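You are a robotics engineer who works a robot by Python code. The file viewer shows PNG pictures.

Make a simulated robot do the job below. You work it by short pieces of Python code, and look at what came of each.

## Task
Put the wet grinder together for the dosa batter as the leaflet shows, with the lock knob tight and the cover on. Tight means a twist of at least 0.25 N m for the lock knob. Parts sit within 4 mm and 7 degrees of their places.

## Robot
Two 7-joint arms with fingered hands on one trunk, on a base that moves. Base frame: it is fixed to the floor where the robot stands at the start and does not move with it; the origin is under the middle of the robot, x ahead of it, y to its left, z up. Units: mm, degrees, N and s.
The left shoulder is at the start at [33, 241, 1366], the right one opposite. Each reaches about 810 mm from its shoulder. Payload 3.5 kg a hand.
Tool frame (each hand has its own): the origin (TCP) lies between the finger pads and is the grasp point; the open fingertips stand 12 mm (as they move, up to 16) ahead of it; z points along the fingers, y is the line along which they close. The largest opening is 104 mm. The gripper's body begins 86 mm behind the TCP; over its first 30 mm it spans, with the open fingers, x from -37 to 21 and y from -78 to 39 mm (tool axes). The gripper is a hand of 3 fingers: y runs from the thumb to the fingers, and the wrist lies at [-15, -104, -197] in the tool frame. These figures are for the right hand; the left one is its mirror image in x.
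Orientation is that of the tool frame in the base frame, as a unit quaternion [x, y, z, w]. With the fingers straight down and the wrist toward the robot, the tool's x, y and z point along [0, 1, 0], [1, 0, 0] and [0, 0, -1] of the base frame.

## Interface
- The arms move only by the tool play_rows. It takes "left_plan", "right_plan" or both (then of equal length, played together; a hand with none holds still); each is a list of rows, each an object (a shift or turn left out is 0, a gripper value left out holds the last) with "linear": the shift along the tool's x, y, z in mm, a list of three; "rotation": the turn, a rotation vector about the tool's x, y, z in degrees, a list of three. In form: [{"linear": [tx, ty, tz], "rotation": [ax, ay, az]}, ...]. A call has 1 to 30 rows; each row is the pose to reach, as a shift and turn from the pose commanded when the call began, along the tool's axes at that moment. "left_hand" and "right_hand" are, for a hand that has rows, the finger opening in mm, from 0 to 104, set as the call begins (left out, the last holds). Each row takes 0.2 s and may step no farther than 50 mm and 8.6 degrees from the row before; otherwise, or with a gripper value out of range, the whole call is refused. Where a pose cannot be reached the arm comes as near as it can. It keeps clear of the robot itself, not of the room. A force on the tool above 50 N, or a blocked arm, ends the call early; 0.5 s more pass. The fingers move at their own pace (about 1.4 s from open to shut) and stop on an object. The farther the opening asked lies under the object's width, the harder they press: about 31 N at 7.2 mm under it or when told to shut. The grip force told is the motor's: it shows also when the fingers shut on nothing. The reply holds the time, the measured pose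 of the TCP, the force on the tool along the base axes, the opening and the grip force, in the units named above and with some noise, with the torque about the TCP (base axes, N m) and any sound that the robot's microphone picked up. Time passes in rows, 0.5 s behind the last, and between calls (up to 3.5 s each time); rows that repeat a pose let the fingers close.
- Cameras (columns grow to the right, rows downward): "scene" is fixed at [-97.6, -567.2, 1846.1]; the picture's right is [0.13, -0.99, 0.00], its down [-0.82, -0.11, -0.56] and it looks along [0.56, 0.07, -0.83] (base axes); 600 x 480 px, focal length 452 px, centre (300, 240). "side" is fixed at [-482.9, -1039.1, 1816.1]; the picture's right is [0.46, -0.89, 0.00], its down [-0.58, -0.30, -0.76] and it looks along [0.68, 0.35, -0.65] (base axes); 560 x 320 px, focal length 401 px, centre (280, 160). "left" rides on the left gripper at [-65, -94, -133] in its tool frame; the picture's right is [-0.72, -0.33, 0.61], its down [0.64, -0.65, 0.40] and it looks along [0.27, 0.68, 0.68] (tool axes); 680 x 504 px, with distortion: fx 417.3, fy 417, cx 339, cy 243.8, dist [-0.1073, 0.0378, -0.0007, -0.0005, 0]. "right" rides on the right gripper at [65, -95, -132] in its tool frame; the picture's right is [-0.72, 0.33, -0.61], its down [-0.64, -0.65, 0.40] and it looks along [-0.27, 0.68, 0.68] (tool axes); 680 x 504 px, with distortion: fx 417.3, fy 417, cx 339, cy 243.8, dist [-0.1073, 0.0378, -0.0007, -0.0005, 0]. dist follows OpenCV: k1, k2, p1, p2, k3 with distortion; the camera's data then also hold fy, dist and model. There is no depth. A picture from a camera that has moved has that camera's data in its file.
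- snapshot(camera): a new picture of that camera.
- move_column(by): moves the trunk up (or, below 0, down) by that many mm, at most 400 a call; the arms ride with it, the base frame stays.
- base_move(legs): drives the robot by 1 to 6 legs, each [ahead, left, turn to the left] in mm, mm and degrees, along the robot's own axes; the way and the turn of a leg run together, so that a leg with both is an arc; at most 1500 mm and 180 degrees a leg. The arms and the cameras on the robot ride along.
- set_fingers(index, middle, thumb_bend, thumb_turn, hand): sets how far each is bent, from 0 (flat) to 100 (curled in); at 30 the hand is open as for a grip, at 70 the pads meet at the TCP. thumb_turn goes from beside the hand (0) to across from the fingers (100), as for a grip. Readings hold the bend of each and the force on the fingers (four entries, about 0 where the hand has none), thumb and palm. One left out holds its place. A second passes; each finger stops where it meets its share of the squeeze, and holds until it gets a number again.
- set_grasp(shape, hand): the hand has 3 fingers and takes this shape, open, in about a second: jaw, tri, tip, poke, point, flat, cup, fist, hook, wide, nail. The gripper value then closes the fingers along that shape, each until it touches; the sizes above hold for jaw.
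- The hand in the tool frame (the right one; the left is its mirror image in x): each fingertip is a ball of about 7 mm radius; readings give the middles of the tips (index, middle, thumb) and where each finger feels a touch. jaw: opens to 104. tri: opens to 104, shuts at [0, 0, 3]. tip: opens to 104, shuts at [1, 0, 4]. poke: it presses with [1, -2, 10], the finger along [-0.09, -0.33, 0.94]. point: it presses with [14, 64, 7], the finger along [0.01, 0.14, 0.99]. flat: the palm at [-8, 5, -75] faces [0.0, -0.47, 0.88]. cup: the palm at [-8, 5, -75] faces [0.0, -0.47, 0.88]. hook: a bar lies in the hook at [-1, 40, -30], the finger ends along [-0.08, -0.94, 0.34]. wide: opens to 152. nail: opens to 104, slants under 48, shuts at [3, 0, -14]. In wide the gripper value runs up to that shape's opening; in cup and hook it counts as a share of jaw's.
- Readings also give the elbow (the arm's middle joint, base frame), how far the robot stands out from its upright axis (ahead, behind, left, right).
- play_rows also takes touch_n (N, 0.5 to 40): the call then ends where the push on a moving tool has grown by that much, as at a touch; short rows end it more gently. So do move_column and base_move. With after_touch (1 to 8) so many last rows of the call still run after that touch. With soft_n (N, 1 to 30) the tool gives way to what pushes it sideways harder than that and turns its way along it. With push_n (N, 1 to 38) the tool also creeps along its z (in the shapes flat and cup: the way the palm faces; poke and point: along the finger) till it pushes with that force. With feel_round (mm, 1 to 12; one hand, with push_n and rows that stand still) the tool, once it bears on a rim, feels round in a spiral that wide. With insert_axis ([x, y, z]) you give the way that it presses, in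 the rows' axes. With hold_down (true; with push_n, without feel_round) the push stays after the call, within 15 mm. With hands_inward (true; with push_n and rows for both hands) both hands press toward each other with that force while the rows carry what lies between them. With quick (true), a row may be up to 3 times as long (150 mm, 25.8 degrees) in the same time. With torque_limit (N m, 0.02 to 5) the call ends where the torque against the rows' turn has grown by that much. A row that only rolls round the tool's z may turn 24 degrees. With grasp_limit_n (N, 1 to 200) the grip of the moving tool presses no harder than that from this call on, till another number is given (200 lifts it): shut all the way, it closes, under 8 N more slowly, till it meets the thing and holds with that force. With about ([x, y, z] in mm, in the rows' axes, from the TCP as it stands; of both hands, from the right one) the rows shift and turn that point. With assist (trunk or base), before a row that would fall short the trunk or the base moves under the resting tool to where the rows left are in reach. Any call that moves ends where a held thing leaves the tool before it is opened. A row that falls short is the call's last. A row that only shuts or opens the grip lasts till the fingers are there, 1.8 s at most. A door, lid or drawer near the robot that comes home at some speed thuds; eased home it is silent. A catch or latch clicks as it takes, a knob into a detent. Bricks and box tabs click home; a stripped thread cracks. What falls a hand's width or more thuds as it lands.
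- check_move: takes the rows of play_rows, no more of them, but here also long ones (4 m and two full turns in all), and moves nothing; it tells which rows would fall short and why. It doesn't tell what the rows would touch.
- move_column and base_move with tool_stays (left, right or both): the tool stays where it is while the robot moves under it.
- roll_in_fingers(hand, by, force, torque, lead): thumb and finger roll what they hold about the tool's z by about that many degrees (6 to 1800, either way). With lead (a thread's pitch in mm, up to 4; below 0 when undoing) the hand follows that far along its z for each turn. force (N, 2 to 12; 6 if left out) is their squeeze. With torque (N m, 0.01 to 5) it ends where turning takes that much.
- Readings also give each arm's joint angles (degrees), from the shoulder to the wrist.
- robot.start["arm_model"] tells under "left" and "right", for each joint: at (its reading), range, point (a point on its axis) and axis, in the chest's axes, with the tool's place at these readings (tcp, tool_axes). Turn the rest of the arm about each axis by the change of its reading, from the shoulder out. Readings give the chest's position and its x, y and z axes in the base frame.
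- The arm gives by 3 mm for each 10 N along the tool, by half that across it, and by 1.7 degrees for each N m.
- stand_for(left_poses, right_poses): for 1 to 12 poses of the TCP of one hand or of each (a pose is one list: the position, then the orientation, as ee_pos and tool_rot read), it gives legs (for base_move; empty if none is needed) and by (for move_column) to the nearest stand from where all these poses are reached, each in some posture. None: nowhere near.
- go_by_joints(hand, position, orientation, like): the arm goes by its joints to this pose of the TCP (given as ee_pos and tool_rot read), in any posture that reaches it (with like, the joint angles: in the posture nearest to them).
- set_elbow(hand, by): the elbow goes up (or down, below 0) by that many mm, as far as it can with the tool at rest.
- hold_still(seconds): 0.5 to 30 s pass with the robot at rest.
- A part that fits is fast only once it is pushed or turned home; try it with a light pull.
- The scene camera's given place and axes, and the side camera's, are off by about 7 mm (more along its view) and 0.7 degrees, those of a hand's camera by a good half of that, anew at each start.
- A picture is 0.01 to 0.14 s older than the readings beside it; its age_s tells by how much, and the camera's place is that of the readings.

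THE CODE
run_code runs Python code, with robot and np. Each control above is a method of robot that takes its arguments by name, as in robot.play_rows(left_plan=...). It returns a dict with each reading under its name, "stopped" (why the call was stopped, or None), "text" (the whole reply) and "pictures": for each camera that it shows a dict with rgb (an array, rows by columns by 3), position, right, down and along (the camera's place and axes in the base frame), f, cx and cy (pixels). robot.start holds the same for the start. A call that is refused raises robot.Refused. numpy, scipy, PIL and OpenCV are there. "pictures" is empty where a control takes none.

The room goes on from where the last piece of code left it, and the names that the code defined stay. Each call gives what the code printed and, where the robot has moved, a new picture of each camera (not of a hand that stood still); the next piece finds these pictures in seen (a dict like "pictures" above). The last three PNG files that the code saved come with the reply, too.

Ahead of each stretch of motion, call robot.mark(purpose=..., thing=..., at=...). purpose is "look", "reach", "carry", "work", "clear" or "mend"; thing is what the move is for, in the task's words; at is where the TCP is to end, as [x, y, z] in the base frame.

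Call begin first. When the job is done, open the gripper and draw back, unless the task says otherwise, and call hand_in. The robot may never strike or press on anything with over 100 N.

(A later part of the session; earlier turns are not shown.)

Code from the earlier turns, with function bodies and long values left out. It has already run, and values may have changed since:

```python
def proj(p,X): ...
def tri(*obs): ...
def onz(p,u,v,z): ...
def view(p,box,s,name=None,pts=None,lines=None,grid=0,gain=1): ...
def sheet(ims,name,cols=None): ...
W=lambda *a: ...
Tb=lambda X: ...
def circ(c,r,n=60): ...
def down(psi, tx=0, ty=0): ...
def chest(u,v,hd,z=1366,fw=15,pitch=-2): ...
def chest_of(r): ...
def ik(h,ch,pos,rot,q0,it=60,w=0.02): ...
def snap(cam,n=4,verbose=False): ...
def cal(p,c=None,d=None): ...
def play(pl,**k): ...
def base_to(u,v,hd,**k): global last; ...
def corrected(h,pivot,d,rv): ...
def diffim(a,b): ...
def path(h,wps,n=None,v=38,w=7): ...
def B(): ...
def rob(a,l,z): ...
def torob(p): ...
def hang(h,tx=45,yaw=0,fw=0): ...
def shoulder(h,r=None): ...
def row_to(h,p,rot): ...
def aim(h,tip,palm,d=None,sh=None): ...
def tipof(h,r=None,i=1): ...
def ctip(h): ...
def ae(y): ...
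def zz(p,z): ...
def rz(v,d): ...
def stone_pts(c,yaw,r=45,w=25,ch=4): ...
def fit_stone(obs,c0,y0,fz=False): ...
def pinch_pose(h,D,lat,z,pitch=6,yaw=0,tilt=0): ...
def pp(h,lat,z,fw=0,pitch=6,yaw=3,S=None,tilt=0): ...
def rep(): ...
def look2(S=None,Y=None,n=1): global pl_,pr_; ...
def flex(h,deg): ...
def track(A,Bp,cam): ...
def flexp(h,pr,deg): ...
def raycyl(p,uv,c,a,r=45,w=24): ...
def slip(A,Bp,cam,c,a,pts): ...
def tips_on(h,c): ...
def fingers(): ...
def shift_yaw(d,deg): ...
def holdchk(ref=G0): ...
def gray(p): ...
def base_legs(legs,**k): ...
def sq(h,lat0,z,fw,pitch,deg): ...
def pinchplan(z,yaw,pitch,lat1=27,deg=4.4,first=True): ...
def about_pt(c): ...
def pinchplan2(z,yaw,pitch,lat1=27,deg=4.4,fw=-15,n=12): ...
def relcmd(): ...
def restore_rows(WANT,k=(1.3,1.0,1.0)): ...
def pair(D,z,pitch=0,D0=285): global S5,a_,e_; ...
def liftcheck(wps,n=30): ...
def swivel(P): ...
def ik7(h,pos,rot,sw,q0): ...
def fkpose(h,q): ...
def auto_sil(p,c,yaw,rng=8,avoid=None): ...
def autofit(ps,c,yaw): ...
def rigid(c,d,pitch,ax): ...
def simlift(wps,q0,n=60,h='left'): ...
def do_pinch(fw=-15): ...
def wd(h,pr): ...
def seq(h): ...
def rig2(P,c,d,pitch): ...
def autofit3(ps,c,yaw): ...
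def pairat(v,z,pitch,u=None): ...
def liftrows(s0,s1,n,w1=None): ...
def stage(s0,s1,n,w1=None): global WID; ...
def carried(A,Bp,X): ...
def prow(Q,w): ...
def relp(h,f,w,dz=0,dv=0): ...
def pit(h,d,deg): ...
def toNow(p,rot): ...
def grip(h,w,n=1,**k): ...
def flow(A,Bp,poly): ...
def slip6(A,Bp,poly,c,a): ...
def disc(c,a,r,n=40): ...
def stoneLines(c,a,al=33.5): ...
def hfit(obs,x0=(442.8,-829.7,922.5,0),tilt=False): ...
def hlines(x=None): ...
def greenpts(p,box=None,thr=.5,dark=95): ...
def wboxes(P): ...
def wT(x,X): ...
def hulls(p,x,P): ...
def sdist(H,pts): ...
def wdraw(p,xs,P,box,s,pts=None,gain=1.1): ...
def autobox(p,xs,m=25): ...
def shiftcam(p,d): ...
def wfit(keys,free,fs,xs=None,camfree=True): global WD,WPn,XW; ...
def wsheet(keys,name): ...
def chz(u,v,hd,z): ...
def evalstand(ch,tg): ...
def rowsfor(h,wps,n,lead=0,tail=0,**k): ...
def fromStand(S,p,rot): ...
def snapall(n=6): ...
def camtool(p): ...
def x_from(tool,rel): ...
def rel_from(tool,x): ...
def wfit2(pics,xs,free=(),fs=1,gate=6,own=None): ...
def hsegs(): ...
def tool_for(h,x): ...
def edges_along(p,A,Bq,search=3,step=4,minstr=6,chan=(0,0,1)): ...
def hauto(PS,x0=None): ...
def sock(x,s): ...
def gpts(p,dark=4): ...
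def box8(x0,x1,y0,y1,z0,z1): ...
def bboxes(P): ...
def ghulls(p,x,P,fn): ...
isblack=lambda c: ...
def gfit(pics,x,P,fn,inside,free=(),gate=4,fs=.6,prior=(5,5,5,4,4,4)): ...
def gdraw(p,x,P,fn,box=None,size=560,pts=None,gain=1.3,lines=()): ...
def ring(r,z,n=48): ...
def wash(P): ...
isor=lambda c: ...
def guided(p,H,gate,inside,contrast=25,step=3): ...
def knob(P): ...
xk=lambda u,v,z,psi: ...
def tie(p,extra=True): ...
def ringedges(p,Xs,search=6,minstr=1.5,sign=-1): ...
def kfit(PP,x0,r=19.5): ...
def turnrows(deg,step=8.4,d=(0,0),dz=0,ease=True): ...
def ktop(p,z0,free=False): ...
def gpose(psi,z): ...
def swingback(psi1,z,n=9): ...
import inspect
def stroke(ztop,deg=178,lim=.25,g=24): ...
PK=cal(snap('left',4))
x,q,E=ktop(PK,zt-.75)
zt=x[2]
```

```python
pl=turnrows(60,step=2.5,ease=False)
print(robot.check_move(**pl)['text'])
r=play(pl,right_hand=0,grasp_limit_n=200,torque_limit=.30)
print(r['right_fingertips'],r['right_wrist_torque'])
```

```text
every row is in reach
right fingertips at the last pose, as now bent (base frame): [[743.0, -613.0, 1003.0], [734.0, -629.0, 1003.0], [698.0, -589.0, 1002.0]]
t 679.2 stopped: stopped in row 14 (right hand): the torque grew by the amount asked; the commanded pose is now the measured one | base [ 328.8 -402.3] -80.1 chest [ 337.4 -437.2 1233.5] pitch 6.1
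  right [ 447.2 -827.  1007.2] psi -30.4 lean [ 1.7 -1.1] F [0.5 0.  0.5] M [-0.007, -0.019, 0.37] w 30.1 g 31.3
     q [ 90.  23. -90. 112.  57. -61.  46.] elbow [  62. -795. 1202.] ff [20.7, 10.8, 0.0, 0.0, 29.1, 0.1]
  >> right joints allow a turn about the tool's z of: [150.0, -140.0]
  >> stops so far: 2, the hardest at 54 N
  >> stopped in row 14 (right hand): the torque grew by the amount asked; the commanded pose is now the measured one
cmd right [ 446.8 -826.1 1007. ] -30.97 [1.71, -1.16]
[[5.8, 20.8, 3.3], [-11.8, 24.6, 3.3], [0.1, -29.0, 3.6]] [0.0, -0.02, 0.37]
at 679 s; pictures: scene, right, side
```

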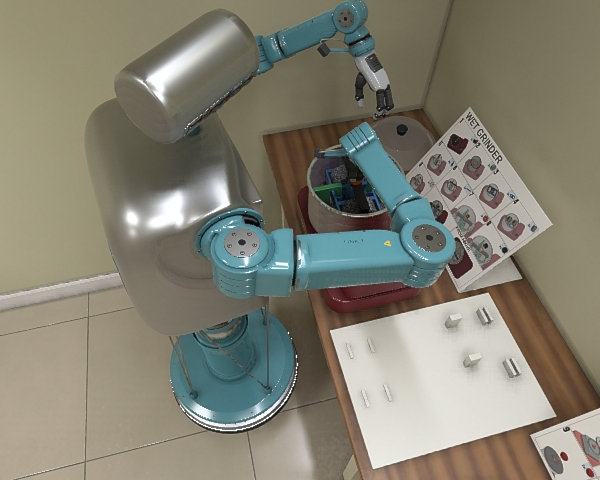

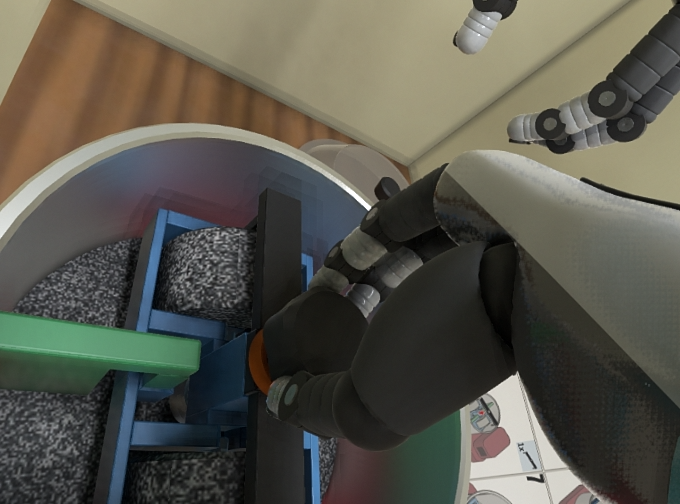

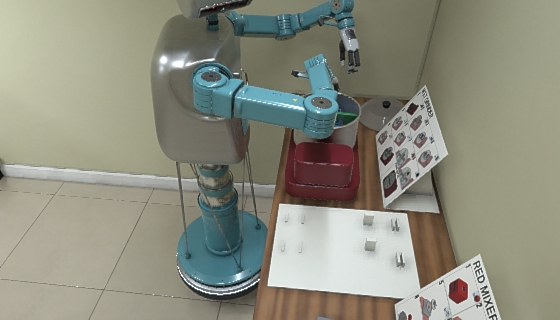

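```python
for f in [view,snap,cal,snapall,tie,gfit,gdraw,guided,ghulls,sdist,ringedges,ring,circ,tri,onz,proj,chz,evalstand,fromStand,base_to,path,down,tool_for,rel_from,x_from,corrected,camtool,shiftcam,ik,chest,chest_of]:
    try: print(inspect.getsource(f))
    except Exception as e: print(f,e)
pics={k:v for k,v in globals().items() if isinstance(v,dict) and 'rgb' in v}
print([(k,v['rgb'].shape[:2],Tb(v['position']).round().tolist()) for k,v in pics.items()])
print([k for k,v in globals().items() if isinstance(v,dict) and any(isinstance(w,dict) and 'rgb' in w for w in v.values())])
```

```text
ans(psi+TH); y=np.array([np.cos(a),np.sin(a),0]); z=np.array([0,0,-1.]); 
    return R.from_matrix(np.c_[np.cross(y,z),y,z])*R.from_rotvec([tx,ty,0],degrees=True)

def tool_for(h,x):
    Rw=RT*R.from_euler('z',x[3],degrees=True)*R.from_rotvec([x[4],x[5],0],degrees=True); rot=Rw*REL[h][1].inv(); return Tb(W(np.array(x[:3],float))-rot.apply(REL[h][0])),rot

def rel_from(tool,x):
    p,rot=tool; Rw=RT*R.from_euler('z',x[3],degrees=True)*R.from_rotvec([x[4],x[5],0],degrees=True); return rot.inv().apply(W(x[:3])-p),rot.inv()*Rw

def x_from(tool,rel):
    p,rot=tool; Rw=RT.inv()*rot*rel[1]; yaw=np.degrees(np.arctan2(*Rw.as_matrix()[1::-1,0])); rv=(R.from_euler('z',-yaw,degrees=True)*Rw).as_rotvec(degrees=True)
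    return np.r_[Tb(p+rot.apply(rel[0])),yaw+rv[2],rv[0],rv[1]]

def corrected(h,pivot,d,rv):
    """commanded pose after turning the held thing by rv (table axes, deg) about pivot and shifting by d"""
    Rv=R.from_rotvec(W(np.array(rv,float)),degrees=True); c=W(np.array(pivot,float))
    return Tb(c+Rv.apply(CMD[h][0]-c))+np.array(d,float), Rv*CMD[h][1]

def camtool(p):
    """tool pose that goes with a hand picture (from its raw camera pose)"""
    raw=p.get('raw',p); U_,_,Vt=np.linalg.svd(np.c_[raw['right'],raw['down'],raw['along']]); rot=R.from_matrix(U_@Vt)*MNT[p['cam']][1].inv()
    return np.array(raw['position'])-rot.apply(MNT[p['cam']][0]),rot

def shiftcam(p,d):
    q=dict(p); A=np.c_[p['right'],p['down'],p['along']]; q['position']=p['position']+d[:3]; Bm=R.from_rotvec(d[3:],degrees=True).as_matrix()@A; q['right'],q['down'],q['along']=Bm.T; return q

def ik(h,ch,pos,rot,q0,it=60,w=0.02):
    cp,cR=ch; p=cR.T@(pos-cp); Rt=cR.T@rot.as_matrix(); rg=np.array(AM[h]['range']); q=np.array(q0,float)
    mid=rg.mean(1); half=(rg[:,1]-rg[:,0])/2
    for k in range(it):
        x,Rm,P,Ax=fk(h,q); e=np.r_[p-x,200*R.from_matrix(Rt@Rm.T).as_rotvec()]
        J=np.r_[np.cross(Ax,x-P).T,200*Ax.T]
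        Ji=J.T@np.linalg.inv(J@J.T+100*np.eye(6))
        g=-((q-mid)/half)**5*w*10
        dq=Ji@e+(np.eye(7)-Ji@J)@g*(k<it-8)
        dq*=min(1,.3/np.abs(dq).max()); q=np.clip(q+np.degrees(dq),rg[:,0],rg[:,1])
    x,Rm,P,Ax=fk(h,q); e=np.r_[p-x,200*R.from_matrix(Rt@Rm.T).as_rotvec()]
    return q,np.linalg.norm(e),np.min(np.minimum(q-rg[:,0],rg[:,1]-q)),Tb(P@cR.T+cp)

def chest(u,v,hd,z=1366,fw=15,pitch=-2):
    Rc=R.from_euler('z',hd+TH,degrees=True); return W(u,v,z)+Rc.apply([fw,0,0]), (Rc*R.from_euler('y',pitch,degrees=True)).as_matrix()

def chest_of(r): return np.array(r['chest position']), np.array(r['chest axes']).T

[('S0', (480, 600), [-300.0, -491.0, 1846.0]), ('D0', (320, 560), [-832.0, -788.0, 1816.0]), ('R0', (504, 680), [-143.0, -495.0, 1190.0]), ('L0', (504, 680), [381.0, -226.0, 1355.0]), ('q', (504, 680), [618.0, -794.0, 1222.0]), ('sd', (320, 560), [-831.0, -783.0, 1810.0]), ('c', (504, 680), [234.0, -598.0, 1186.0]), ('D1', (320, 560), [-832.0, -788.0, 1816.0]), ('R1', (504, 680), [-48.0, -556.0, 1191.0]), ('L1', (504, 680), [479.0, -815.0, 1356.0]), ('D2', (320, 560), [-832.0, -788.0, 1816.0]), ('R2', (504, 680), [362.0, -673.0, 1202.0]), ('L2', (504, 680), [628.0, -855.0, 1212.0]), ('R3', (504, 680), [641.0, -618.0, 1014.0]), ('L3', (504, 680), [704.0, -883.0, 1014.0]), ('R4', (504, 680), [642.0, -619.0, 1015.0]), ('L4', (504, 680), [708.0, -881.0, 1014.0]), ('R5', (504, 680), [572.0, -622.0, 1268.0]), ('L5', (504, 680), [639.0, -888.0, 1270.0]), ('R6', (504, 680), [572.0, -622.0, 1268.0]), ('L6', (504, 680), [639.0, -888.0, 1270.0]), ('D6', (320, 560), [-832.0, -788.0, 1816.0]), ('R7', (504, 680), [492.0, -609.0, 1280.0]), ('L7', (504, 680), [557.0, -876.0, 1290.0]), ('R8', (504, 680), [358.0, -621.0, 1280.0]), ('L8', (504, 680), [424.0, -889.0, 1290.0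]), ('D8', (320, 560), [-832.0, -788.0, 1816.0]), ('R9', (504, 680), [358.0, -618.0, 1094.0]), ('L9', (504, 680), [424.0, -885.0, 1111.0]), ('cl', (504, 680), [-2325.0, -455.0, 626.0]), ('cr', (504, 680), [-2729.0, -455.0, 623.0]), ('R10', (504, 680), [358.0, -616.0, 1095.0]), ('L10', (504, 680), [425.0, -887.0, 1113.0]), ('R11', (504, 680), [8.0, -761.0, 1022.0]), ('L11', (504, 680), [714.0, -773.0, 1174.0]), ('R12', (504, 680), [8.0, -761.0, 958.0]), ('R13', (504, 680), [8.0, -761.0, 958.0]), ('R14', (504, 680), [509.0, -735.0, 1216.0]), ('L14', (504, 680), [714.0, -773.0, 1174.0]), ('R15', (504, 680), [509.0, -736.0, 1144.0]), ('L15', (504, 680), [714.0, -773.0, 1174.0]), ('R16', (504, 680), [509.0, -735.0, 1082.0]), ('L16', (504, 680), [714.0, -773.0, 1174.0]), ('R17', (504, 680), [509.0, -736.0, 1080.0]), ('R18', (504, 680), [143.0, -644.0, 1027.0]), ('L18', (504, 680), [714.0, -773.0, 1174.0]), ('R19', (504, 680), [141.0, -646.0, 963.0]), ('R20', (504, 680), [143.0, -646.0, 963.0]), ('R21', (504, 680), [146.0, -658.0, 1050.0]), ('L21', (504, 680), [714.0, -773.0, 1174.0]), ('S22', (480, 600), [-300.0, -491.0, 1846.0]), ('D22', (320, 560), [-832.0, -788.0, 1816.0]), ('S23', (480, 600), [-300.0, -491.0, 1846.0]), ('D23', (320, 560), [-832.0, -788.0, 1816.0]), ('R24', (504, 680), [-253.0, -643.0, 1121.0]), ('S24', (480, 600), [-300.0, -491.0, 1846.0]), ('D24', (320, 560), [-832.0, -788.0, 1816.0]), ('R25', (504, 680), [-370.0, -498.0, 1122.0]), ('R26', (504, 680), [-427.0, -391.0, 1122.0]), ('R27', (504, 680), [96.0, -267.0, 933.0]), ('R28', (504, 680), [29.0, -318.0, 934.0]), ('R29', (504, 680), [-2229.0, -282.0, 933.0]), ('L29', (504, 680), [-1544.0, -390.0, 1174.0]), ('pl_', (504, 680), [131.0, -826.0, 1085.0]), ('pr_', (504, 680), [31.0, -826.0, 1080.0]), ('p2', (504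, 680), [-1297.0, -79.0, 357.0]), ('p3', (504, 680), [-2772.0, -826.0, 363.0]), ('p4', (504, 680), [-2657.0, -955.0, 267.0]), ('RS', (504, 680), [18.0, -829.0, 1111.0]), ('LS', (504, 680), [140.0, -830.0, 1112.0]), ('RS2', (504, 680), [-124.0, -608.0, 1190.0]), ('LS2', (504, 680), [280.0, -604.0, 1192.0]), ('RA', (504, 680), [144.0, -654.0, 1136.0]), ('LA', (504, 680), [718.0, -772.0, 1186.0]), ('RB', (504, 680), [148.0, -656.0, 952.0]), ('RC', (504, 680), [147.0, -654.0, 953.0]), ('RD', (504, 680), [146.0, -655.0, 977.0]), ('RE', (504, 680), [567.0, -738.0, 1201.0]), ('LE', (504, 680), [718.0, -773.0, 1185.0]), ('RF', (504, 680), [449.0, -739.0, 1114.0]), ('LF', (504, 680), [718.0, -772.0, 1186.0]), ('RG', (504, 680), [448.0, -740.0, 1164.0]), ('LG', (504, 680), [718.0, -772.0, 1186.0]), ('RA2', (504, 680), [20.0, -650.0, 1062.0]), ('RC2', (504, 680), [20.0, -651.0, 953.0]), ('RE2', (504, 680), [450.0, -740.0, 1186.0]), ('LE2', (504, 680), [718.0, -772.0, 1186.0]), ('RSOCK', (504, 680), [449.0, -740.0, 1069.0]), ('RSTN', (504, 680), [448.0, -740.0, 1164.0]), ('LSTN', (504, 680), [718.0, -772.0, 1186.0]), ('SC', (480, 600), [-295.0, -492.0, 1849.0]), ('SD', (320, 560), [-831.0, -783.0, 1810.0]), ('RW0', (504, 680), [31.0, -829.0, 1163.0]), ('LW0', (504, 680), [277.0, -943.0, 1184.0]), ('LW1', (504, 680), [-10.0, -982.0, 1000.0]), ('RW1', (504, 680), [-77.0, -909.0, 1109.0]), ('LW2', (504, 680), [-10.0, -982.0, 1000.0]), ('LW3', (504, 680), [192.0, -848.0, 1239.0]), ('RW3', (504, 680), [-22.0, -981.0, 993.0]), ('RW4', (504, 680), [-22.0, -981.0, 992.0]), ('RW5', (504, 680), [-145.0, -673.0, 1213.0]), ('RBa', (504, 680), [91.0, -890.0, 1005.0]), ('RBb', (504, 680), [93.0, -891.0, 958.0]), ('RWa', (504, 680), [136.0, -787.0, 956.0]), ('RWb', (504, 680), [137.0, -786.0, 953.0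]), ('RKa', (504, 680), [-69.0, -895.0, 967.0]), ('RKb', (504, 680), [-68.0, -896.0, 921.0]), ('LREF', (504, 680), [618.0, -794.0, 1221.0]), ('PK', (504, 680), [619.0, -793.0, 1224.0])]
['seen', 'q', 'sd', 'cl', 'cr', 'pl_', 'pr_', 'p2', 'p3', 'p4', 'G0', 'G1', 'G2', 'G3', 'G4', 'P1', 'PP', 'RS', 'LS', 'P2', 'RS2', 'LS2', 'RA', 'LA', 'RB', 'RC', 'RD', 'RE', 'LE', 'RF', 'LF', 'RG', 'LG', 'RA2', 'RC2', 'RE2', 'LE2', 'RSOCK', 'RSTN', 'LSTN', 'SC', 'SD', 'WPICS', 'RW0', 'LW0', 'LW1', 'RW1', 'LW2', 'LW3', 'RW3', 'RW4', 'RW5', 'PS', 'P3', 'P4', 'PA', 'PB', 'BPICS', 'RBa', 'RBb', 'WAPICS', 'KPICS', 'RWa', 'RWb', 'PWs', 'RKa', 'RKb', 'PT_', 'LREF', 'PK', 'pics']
at 679 s; pictures: none, as the robot has not moved
```

```python
allp=dict(pics)
for k in ['G0','G1','G2','G3','G4','P1','PP','P2','WPICS','PS','P3','P4','PA','PB','BPICS','WAPICS','KPICS','PWs','PT_']:
    for kk,v in globals()[k].items():
        if isinstance(v,dict) and 'rgb' in v: allp[k+'.'+str(kk)]=v
CK=np.array([737.8,-1102.6,838.])
good=[]
for k,p in allp.items():
    d=W(CK)-np.array(p['position']); zc=d@np.array(p['along'])
    if zc<50: continue
    if np.hypot(d@np.array(p['right']),d@np.array(p['down']))/zc>1.2: continue
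    try: uv=proj(p,W(CK[None]))[0]
    except Exception as e: continue
    h,w=p['rgb'].shape[:2]
    if 0<uv[0]<w and 0<uv[1]<h and np.linalg.norm(d)<1000: good.append(k); print(k,Tb(p['position']).round(),uv.round(),round(np.linalg.norm(d)),'raw' in p)
```

```text
c [ 234. -598. 1186.] [416. 188.] 793 False
L1 [ 479. -815. 1356.] [391. 306.] 646 False
R2 [ 362. -673. 1202.] [245.  37.] 677 False
L2 [ 628. -855. 1212.] [493. 202.] 462 False
R3 [ 641. -618. 1014.] [521. 208.] 524 False
L3 [ 704. -883. 1014.] [584.   7.] 283 False
R4 [ 642. -619. 1015.] [519. 207.] 524 False
L4 [ 708. -881. 1014.] [596.   6.] 285 False
R5 [ 572. -622. 1268.] [355. 243.] 666 False
L5 [ 639. -888. 1270.] [569. 227.] 492 False
R6 [ 572. -622. 1268.] [355. 243.] 666 False
L6 [ 639. -888. 1270.] [569. 227.] 492 False
R7 [ 492. -609. 1280.] [321. 194.] 707 False
L7 [ 557. -876. 1290.] [484. 248.] 537 False
R8 [ 358. -621. 1280.] [296. 125.] 756 False
L8 [ 424. -889. 1290.] [389. 256.] 590 False
R9 [ 358. -618. 1094.] [368.  62.] 667 False
L9 [ 424. -885. 1111.] [311. 186.] 469 False
R10 [ 358. -616. 1095.] [365.  66.] 669 False
L10 [ 425. -887. 1113.] [312. 186.] 469 False
R14 [ 509. -735. 1216.] [94. 35.] 575 False
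RE [ 567. -738. 1201.] [139.  67.] 542 True
P1.right [ 198. -735. 1214.] [364. 167.] 754 True
P4.right [ 508. -735. 1171.] [96. 24.] 547 True
PA.right [ 198. -735. 1214.] [364. 167.] 753 True
PB.right [ 349. -697. 1166.] [467. 356.] 651 True
PWs.right [ 480. -728. 1168.] [213.  67.] 562 True
at 679 s; pictures: none, as the robot has not moved
```

```python
def crop(p,c,rad,size=520,**k):
    uv=proj(p,W(np.array([c],float)))[0]; d=np.linalg.norm(W(np.array(c,float))-p['position']); h=rad*p['f']/d*1.15
    box=tuple(int(a) for a in(uv[0]-h,uv[1]-h,uv[0]+h,uv[1]+h)); return view(p,box,size/(box[2]-box[0]),grid=20,**k)
ims=[crop(allp[k],(737.8,-1102.6,800),150,gain=1.2) for k in ['L1','L2','L3','R3','L5','L7','L9','RE','PB.right']]
sheet(ims,'c.png',3)
```

```text
at 679 s; pictures: c.png
```

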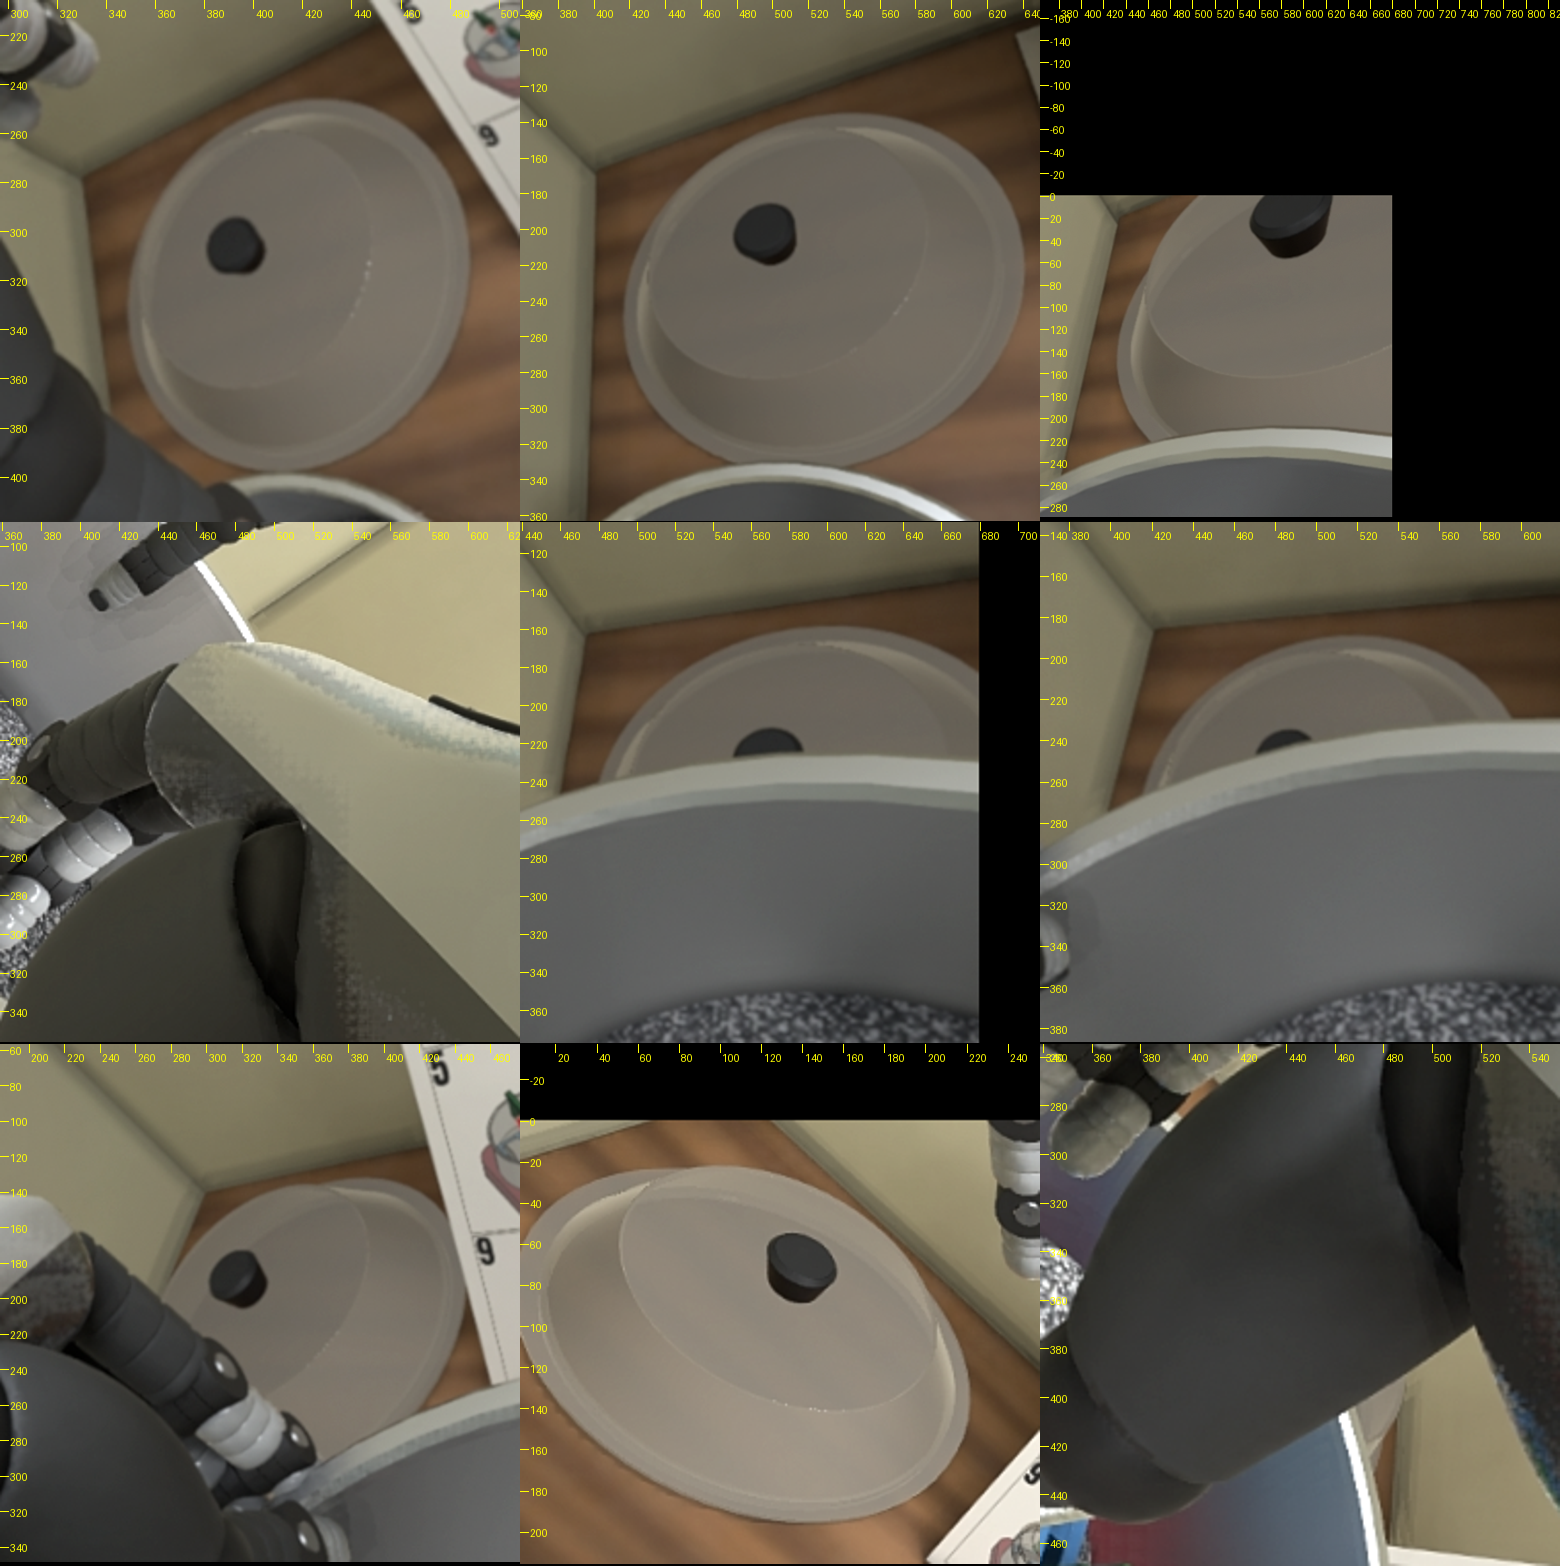

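```python
CP={}
for k in ['L1','L2','L3','L9','R14','RE','P4.right']:
    p=dict(allp[k]); 
    if 'cam' not in p: p['cam']='left' if k[0]=='L' else 'right'
    if 'raw' not in p: p=cal(p)
    CP[k]=p
def cknob(P): return [np.r_[ring(P['r1']-.8,0,40),ring(P['r1'],-P['h1'],40),ring(P['r2'],-P['h2'],40)]]
CKP=dict(r1=17,h1=4,r2=12,h2=22)
isdark=lambda c: c.max()<62
x=np.array([737.8,-1102.6,838,0,0,0.])
ps={k:CP[k] for k in ['L1','L2','L3','L9','RE','R14','P4.right']}
for gate in (6,4,2):
    x,CKP,ps2,pts=gfit(ps,x,CKP,cknob,isdark,free=('r1','h1','r2','h2'),gate=gate,prior=(5,5,5,.01,.01,.01))
XC=x.copy(); CP2=ps2
sheet([gdraw(ps2[k],x,CKP,cknob,pts=pts[k],size=400,gain=2) for k in ps2],'c.png',4)
```

```text
[737.93, -1102.84, 838.73, -0.0, -0.0, -0.0] {'r1': 18.59, 'h1': 2.19, 'r2': 13.7, 'h2': 20.58} 6.3 {'L1': 24, 'L2': 35, 'L3': 45, 'L9': 33, 'RE': 34, 'R14': 35, 'P4.right': 37}
[737.93, -1102.83, 838.73, -0.0, -0.0, -0.0] {'r1': 18.6, 'h1': 2.2, 'r2': 13.7, 'h2': 20.56} 6.8 {'L1': 26, 'L2': 38, 'L3': 47, 'L9': 34, 'RE': 37, 'R14': 38, 'P4.right': 40}
[737.9, -1102.79, 838.78, -0.0, -0.0, -0.0] {'r1': 18.6, 'h1': 2.24, 'r2': 13.69, 'h2': 20.58} 6.9 {'L1': 26, 'L2': 38, 'L3': 49, 'L9': 34, 'RE': 37, 'R14': 38, 'P4.right': 40}
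at 679 s; pictures: c.png
```

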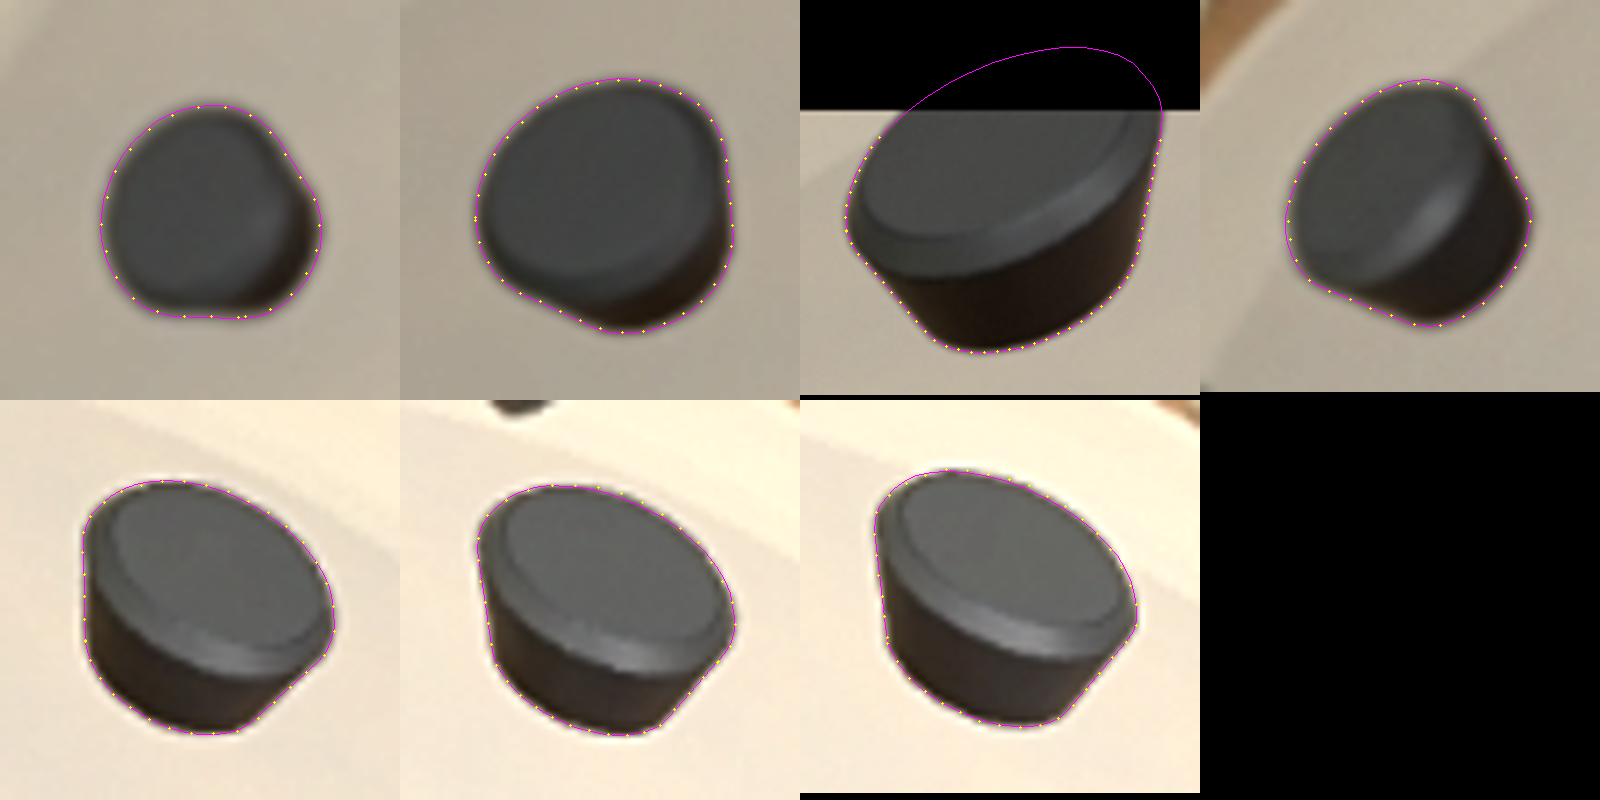

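```python
def cknob(P): return [np.r_[ring(P['r0'],0,40),ring(P['r1'],-P['h1'],40),ring(P['r2'],-P['h2'],40)]]
CKP=dict(r0=16,r1=18.8,h1=4,r2=13.7,h2=22); x=np.array([737.9,-1102.8,840,0,0,0.])
for gate in (3,2):
    x,CKP,CP2,pts=gfit(ps,x,CKP,cknob,isdark,free=('r0','r1','h1','r2','h2'),gate=gate,prior=(5,5,5,.01,.01,.01))
XC=x.copy()
def cflange(P): return [np.r_[ring(P['rf'],0,120),ring(P['rf'],-P['tf'],120)]]
isgrey=lambda c: c[0]<1.3*c[2]+5 and c.max()>70
xf=np.array([737.9,-1102.8,775,0,0,0.]); FP=dict(rf=128,tf=2)
pf={k:CP2[k] for k in ['L1','L2','L3','L9','RE','R14','P4.right']}
def guided0(*a,**k): return _g(*a,**{**k,'contrast':12})
_g=guided; guided=guided0
for gate in (8,5,3):
    xf,FP,pf2,pts=gfit(pf,xf,FP,cflange,isgrey,free=('rf',),gate=gate,prior=(5,5,20,.01,.01,.01))
guided=_g
sheet([gdraw(pf2[k],xf,FP,cflange,pts=pts[k],size=760,gain=1.3) for k in ['L1','L2','RE','R14']],'c.png',2)
```

```text
[737.92, -1102.78, 840.53, -0.0, -0.0, -0.0] {'r0': 16.21, 'r1': 18.66, 'h1': 3.76, 'r2': 13.71, 'h2': 22.29} 4.8 {'L1': 26, 'L2': 38, 'L3': 48, 'L9': 34, 'RE': 36, 'R14': 37, 'P4.right': 40}
[737.91, -1102.78, 840.61, 0.0, -0.0, -0.0] {'r0': 16.14, 'r1': 18.66, 'h1': 3.86, 'r2': 13.69, 'h2': 22.38} 4.7 {'L1': 26, 'L2': 38, 'L3': 49, 'L9': 35, 'RE': 37, 'R14': 38, 'P4.right': 40}
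[737.92, -1103.08, 772.53, -0.0, -0.0, -0.0] {'rf': 127.76} 143.7 {'L1': 150, 'L2': 216, 'L3': 73, 'L9': 104, 'RE': 181, 'R14': 113, 'P4.right': 96}
[738.03, -1103.21, 772.36, 0.0, -0.0, -0.0] {'rf': 127.8} 78.7 {'L1': 147, 'L2': 205, 'L3': 64, 'L9': 66, 'RE': 183, 'R14': 111, 'P4.right': 95}
[738.04, -1103.24, 772.37, 0.0, -0.01, -0.0] {'rf': 127.79} 37.7 {'L1': 147, 'L2': 201, 'L3': 61, 'L9': 60, 'RE': 160, 'R14': 103, 'P4.right': 93}
at 679 s; pictures: c.png
```

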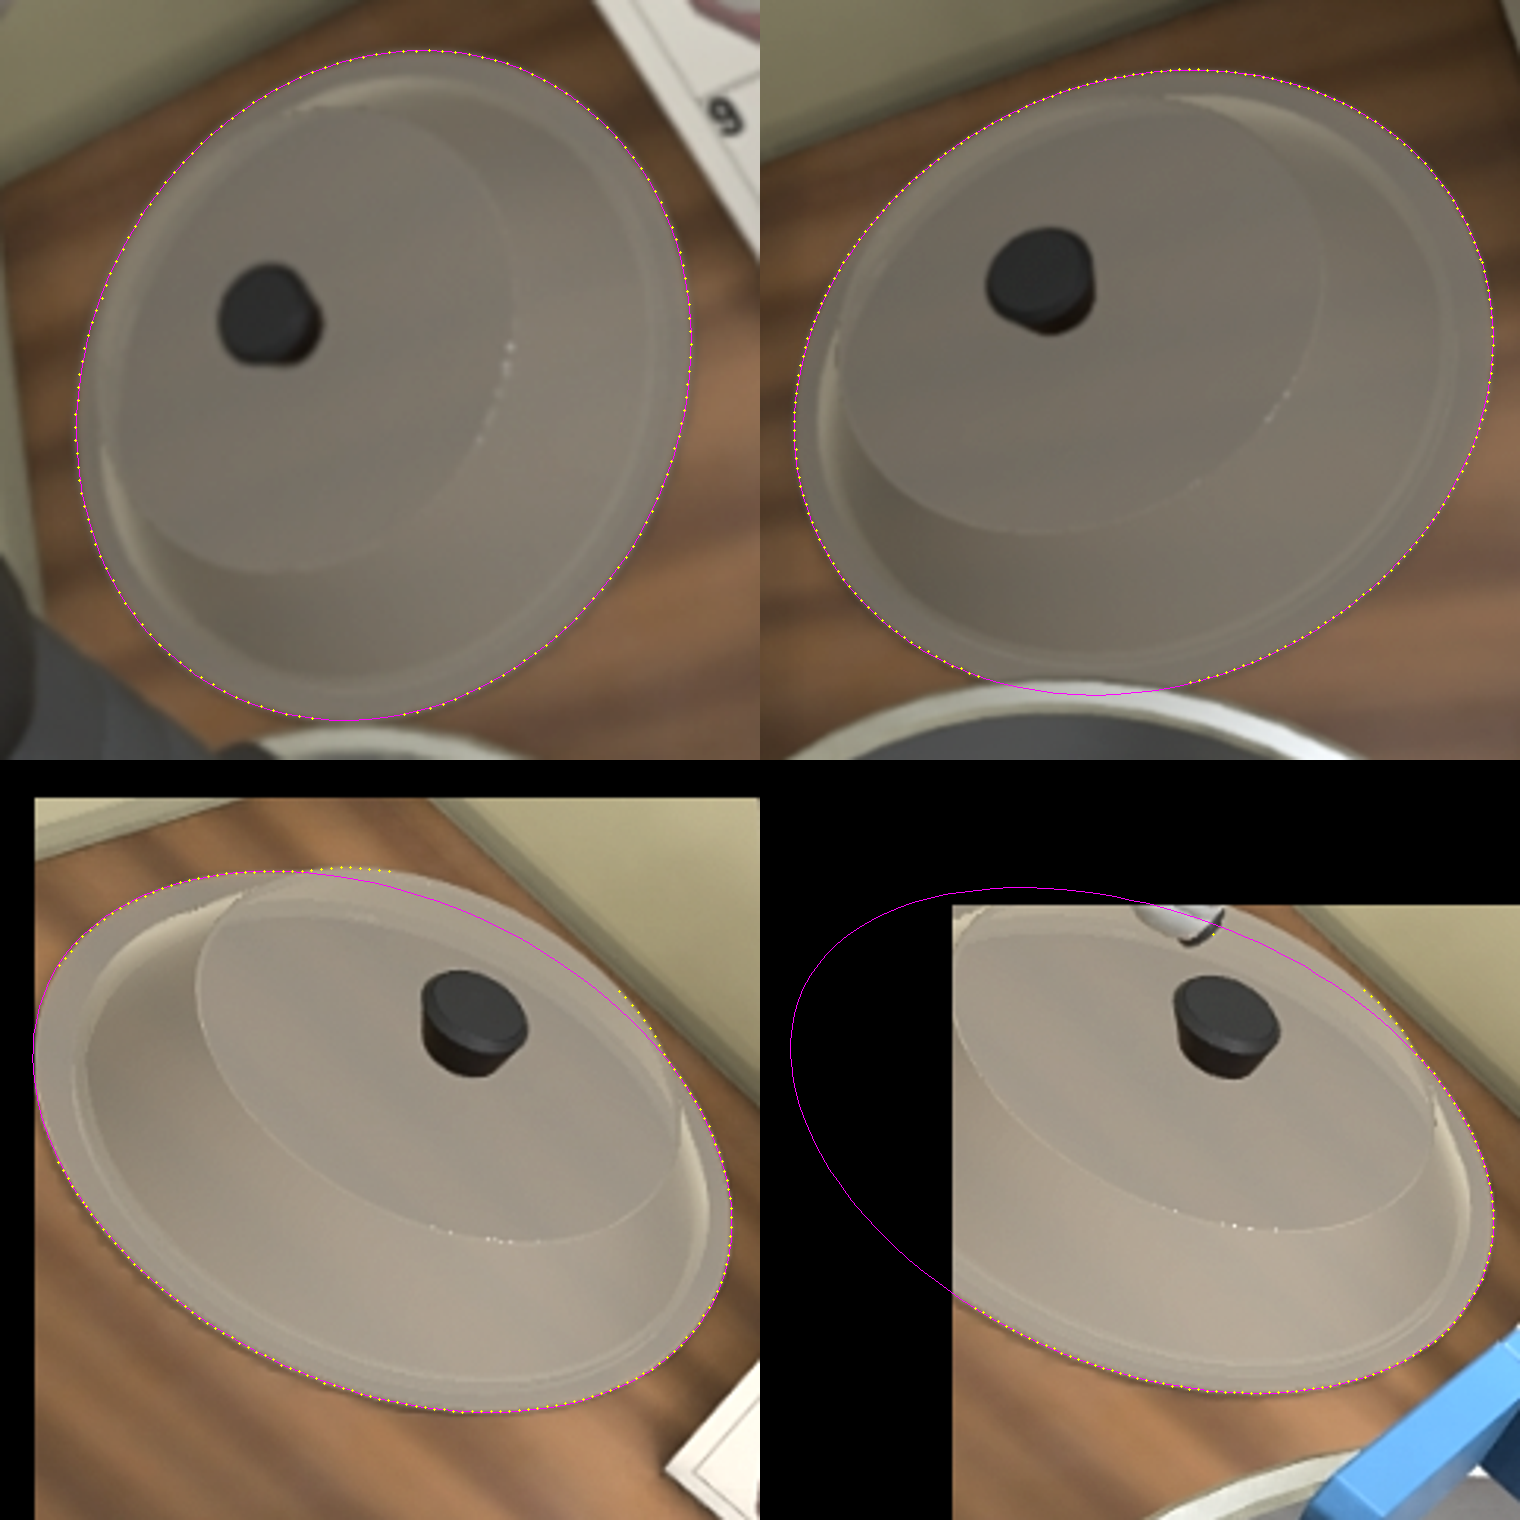

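```python
def enh(p,lo,hi):
    q=dict(p); q['rgb']=np.clip((p['rgb'].astype(float)-lo)*255/(hi-lo),0,255).astype(np.uint8); return q
p=pf2['RE']; print(p['rgb'][170,130],p['rgb'][100,100])
a=view(enh(p,np.array([95,85,75]),np.array([150,140,130])),(0,10,240,210),6,grid=20); a.save('c.png')
p=pf2['L3']; print(p['rgb'][150,450],p['rgb'][100,550])
a=view(enh(p,np.array([70,62,55]),np.array([115,105,95])),(410,0,680,230),5,grid=20); a.save('d.png')
p=pf2['L2']
a=view(enh(p,np.array([70,62,55]),np.array([115,105,95])),(400,120,650,345),5,grid=20); a.save('e.png')
```

```text
[135 125 113] [123 115 104]
[103  96  83] [94 89 81]
at 679 s; pictures: c.png, d.png, e.png
```

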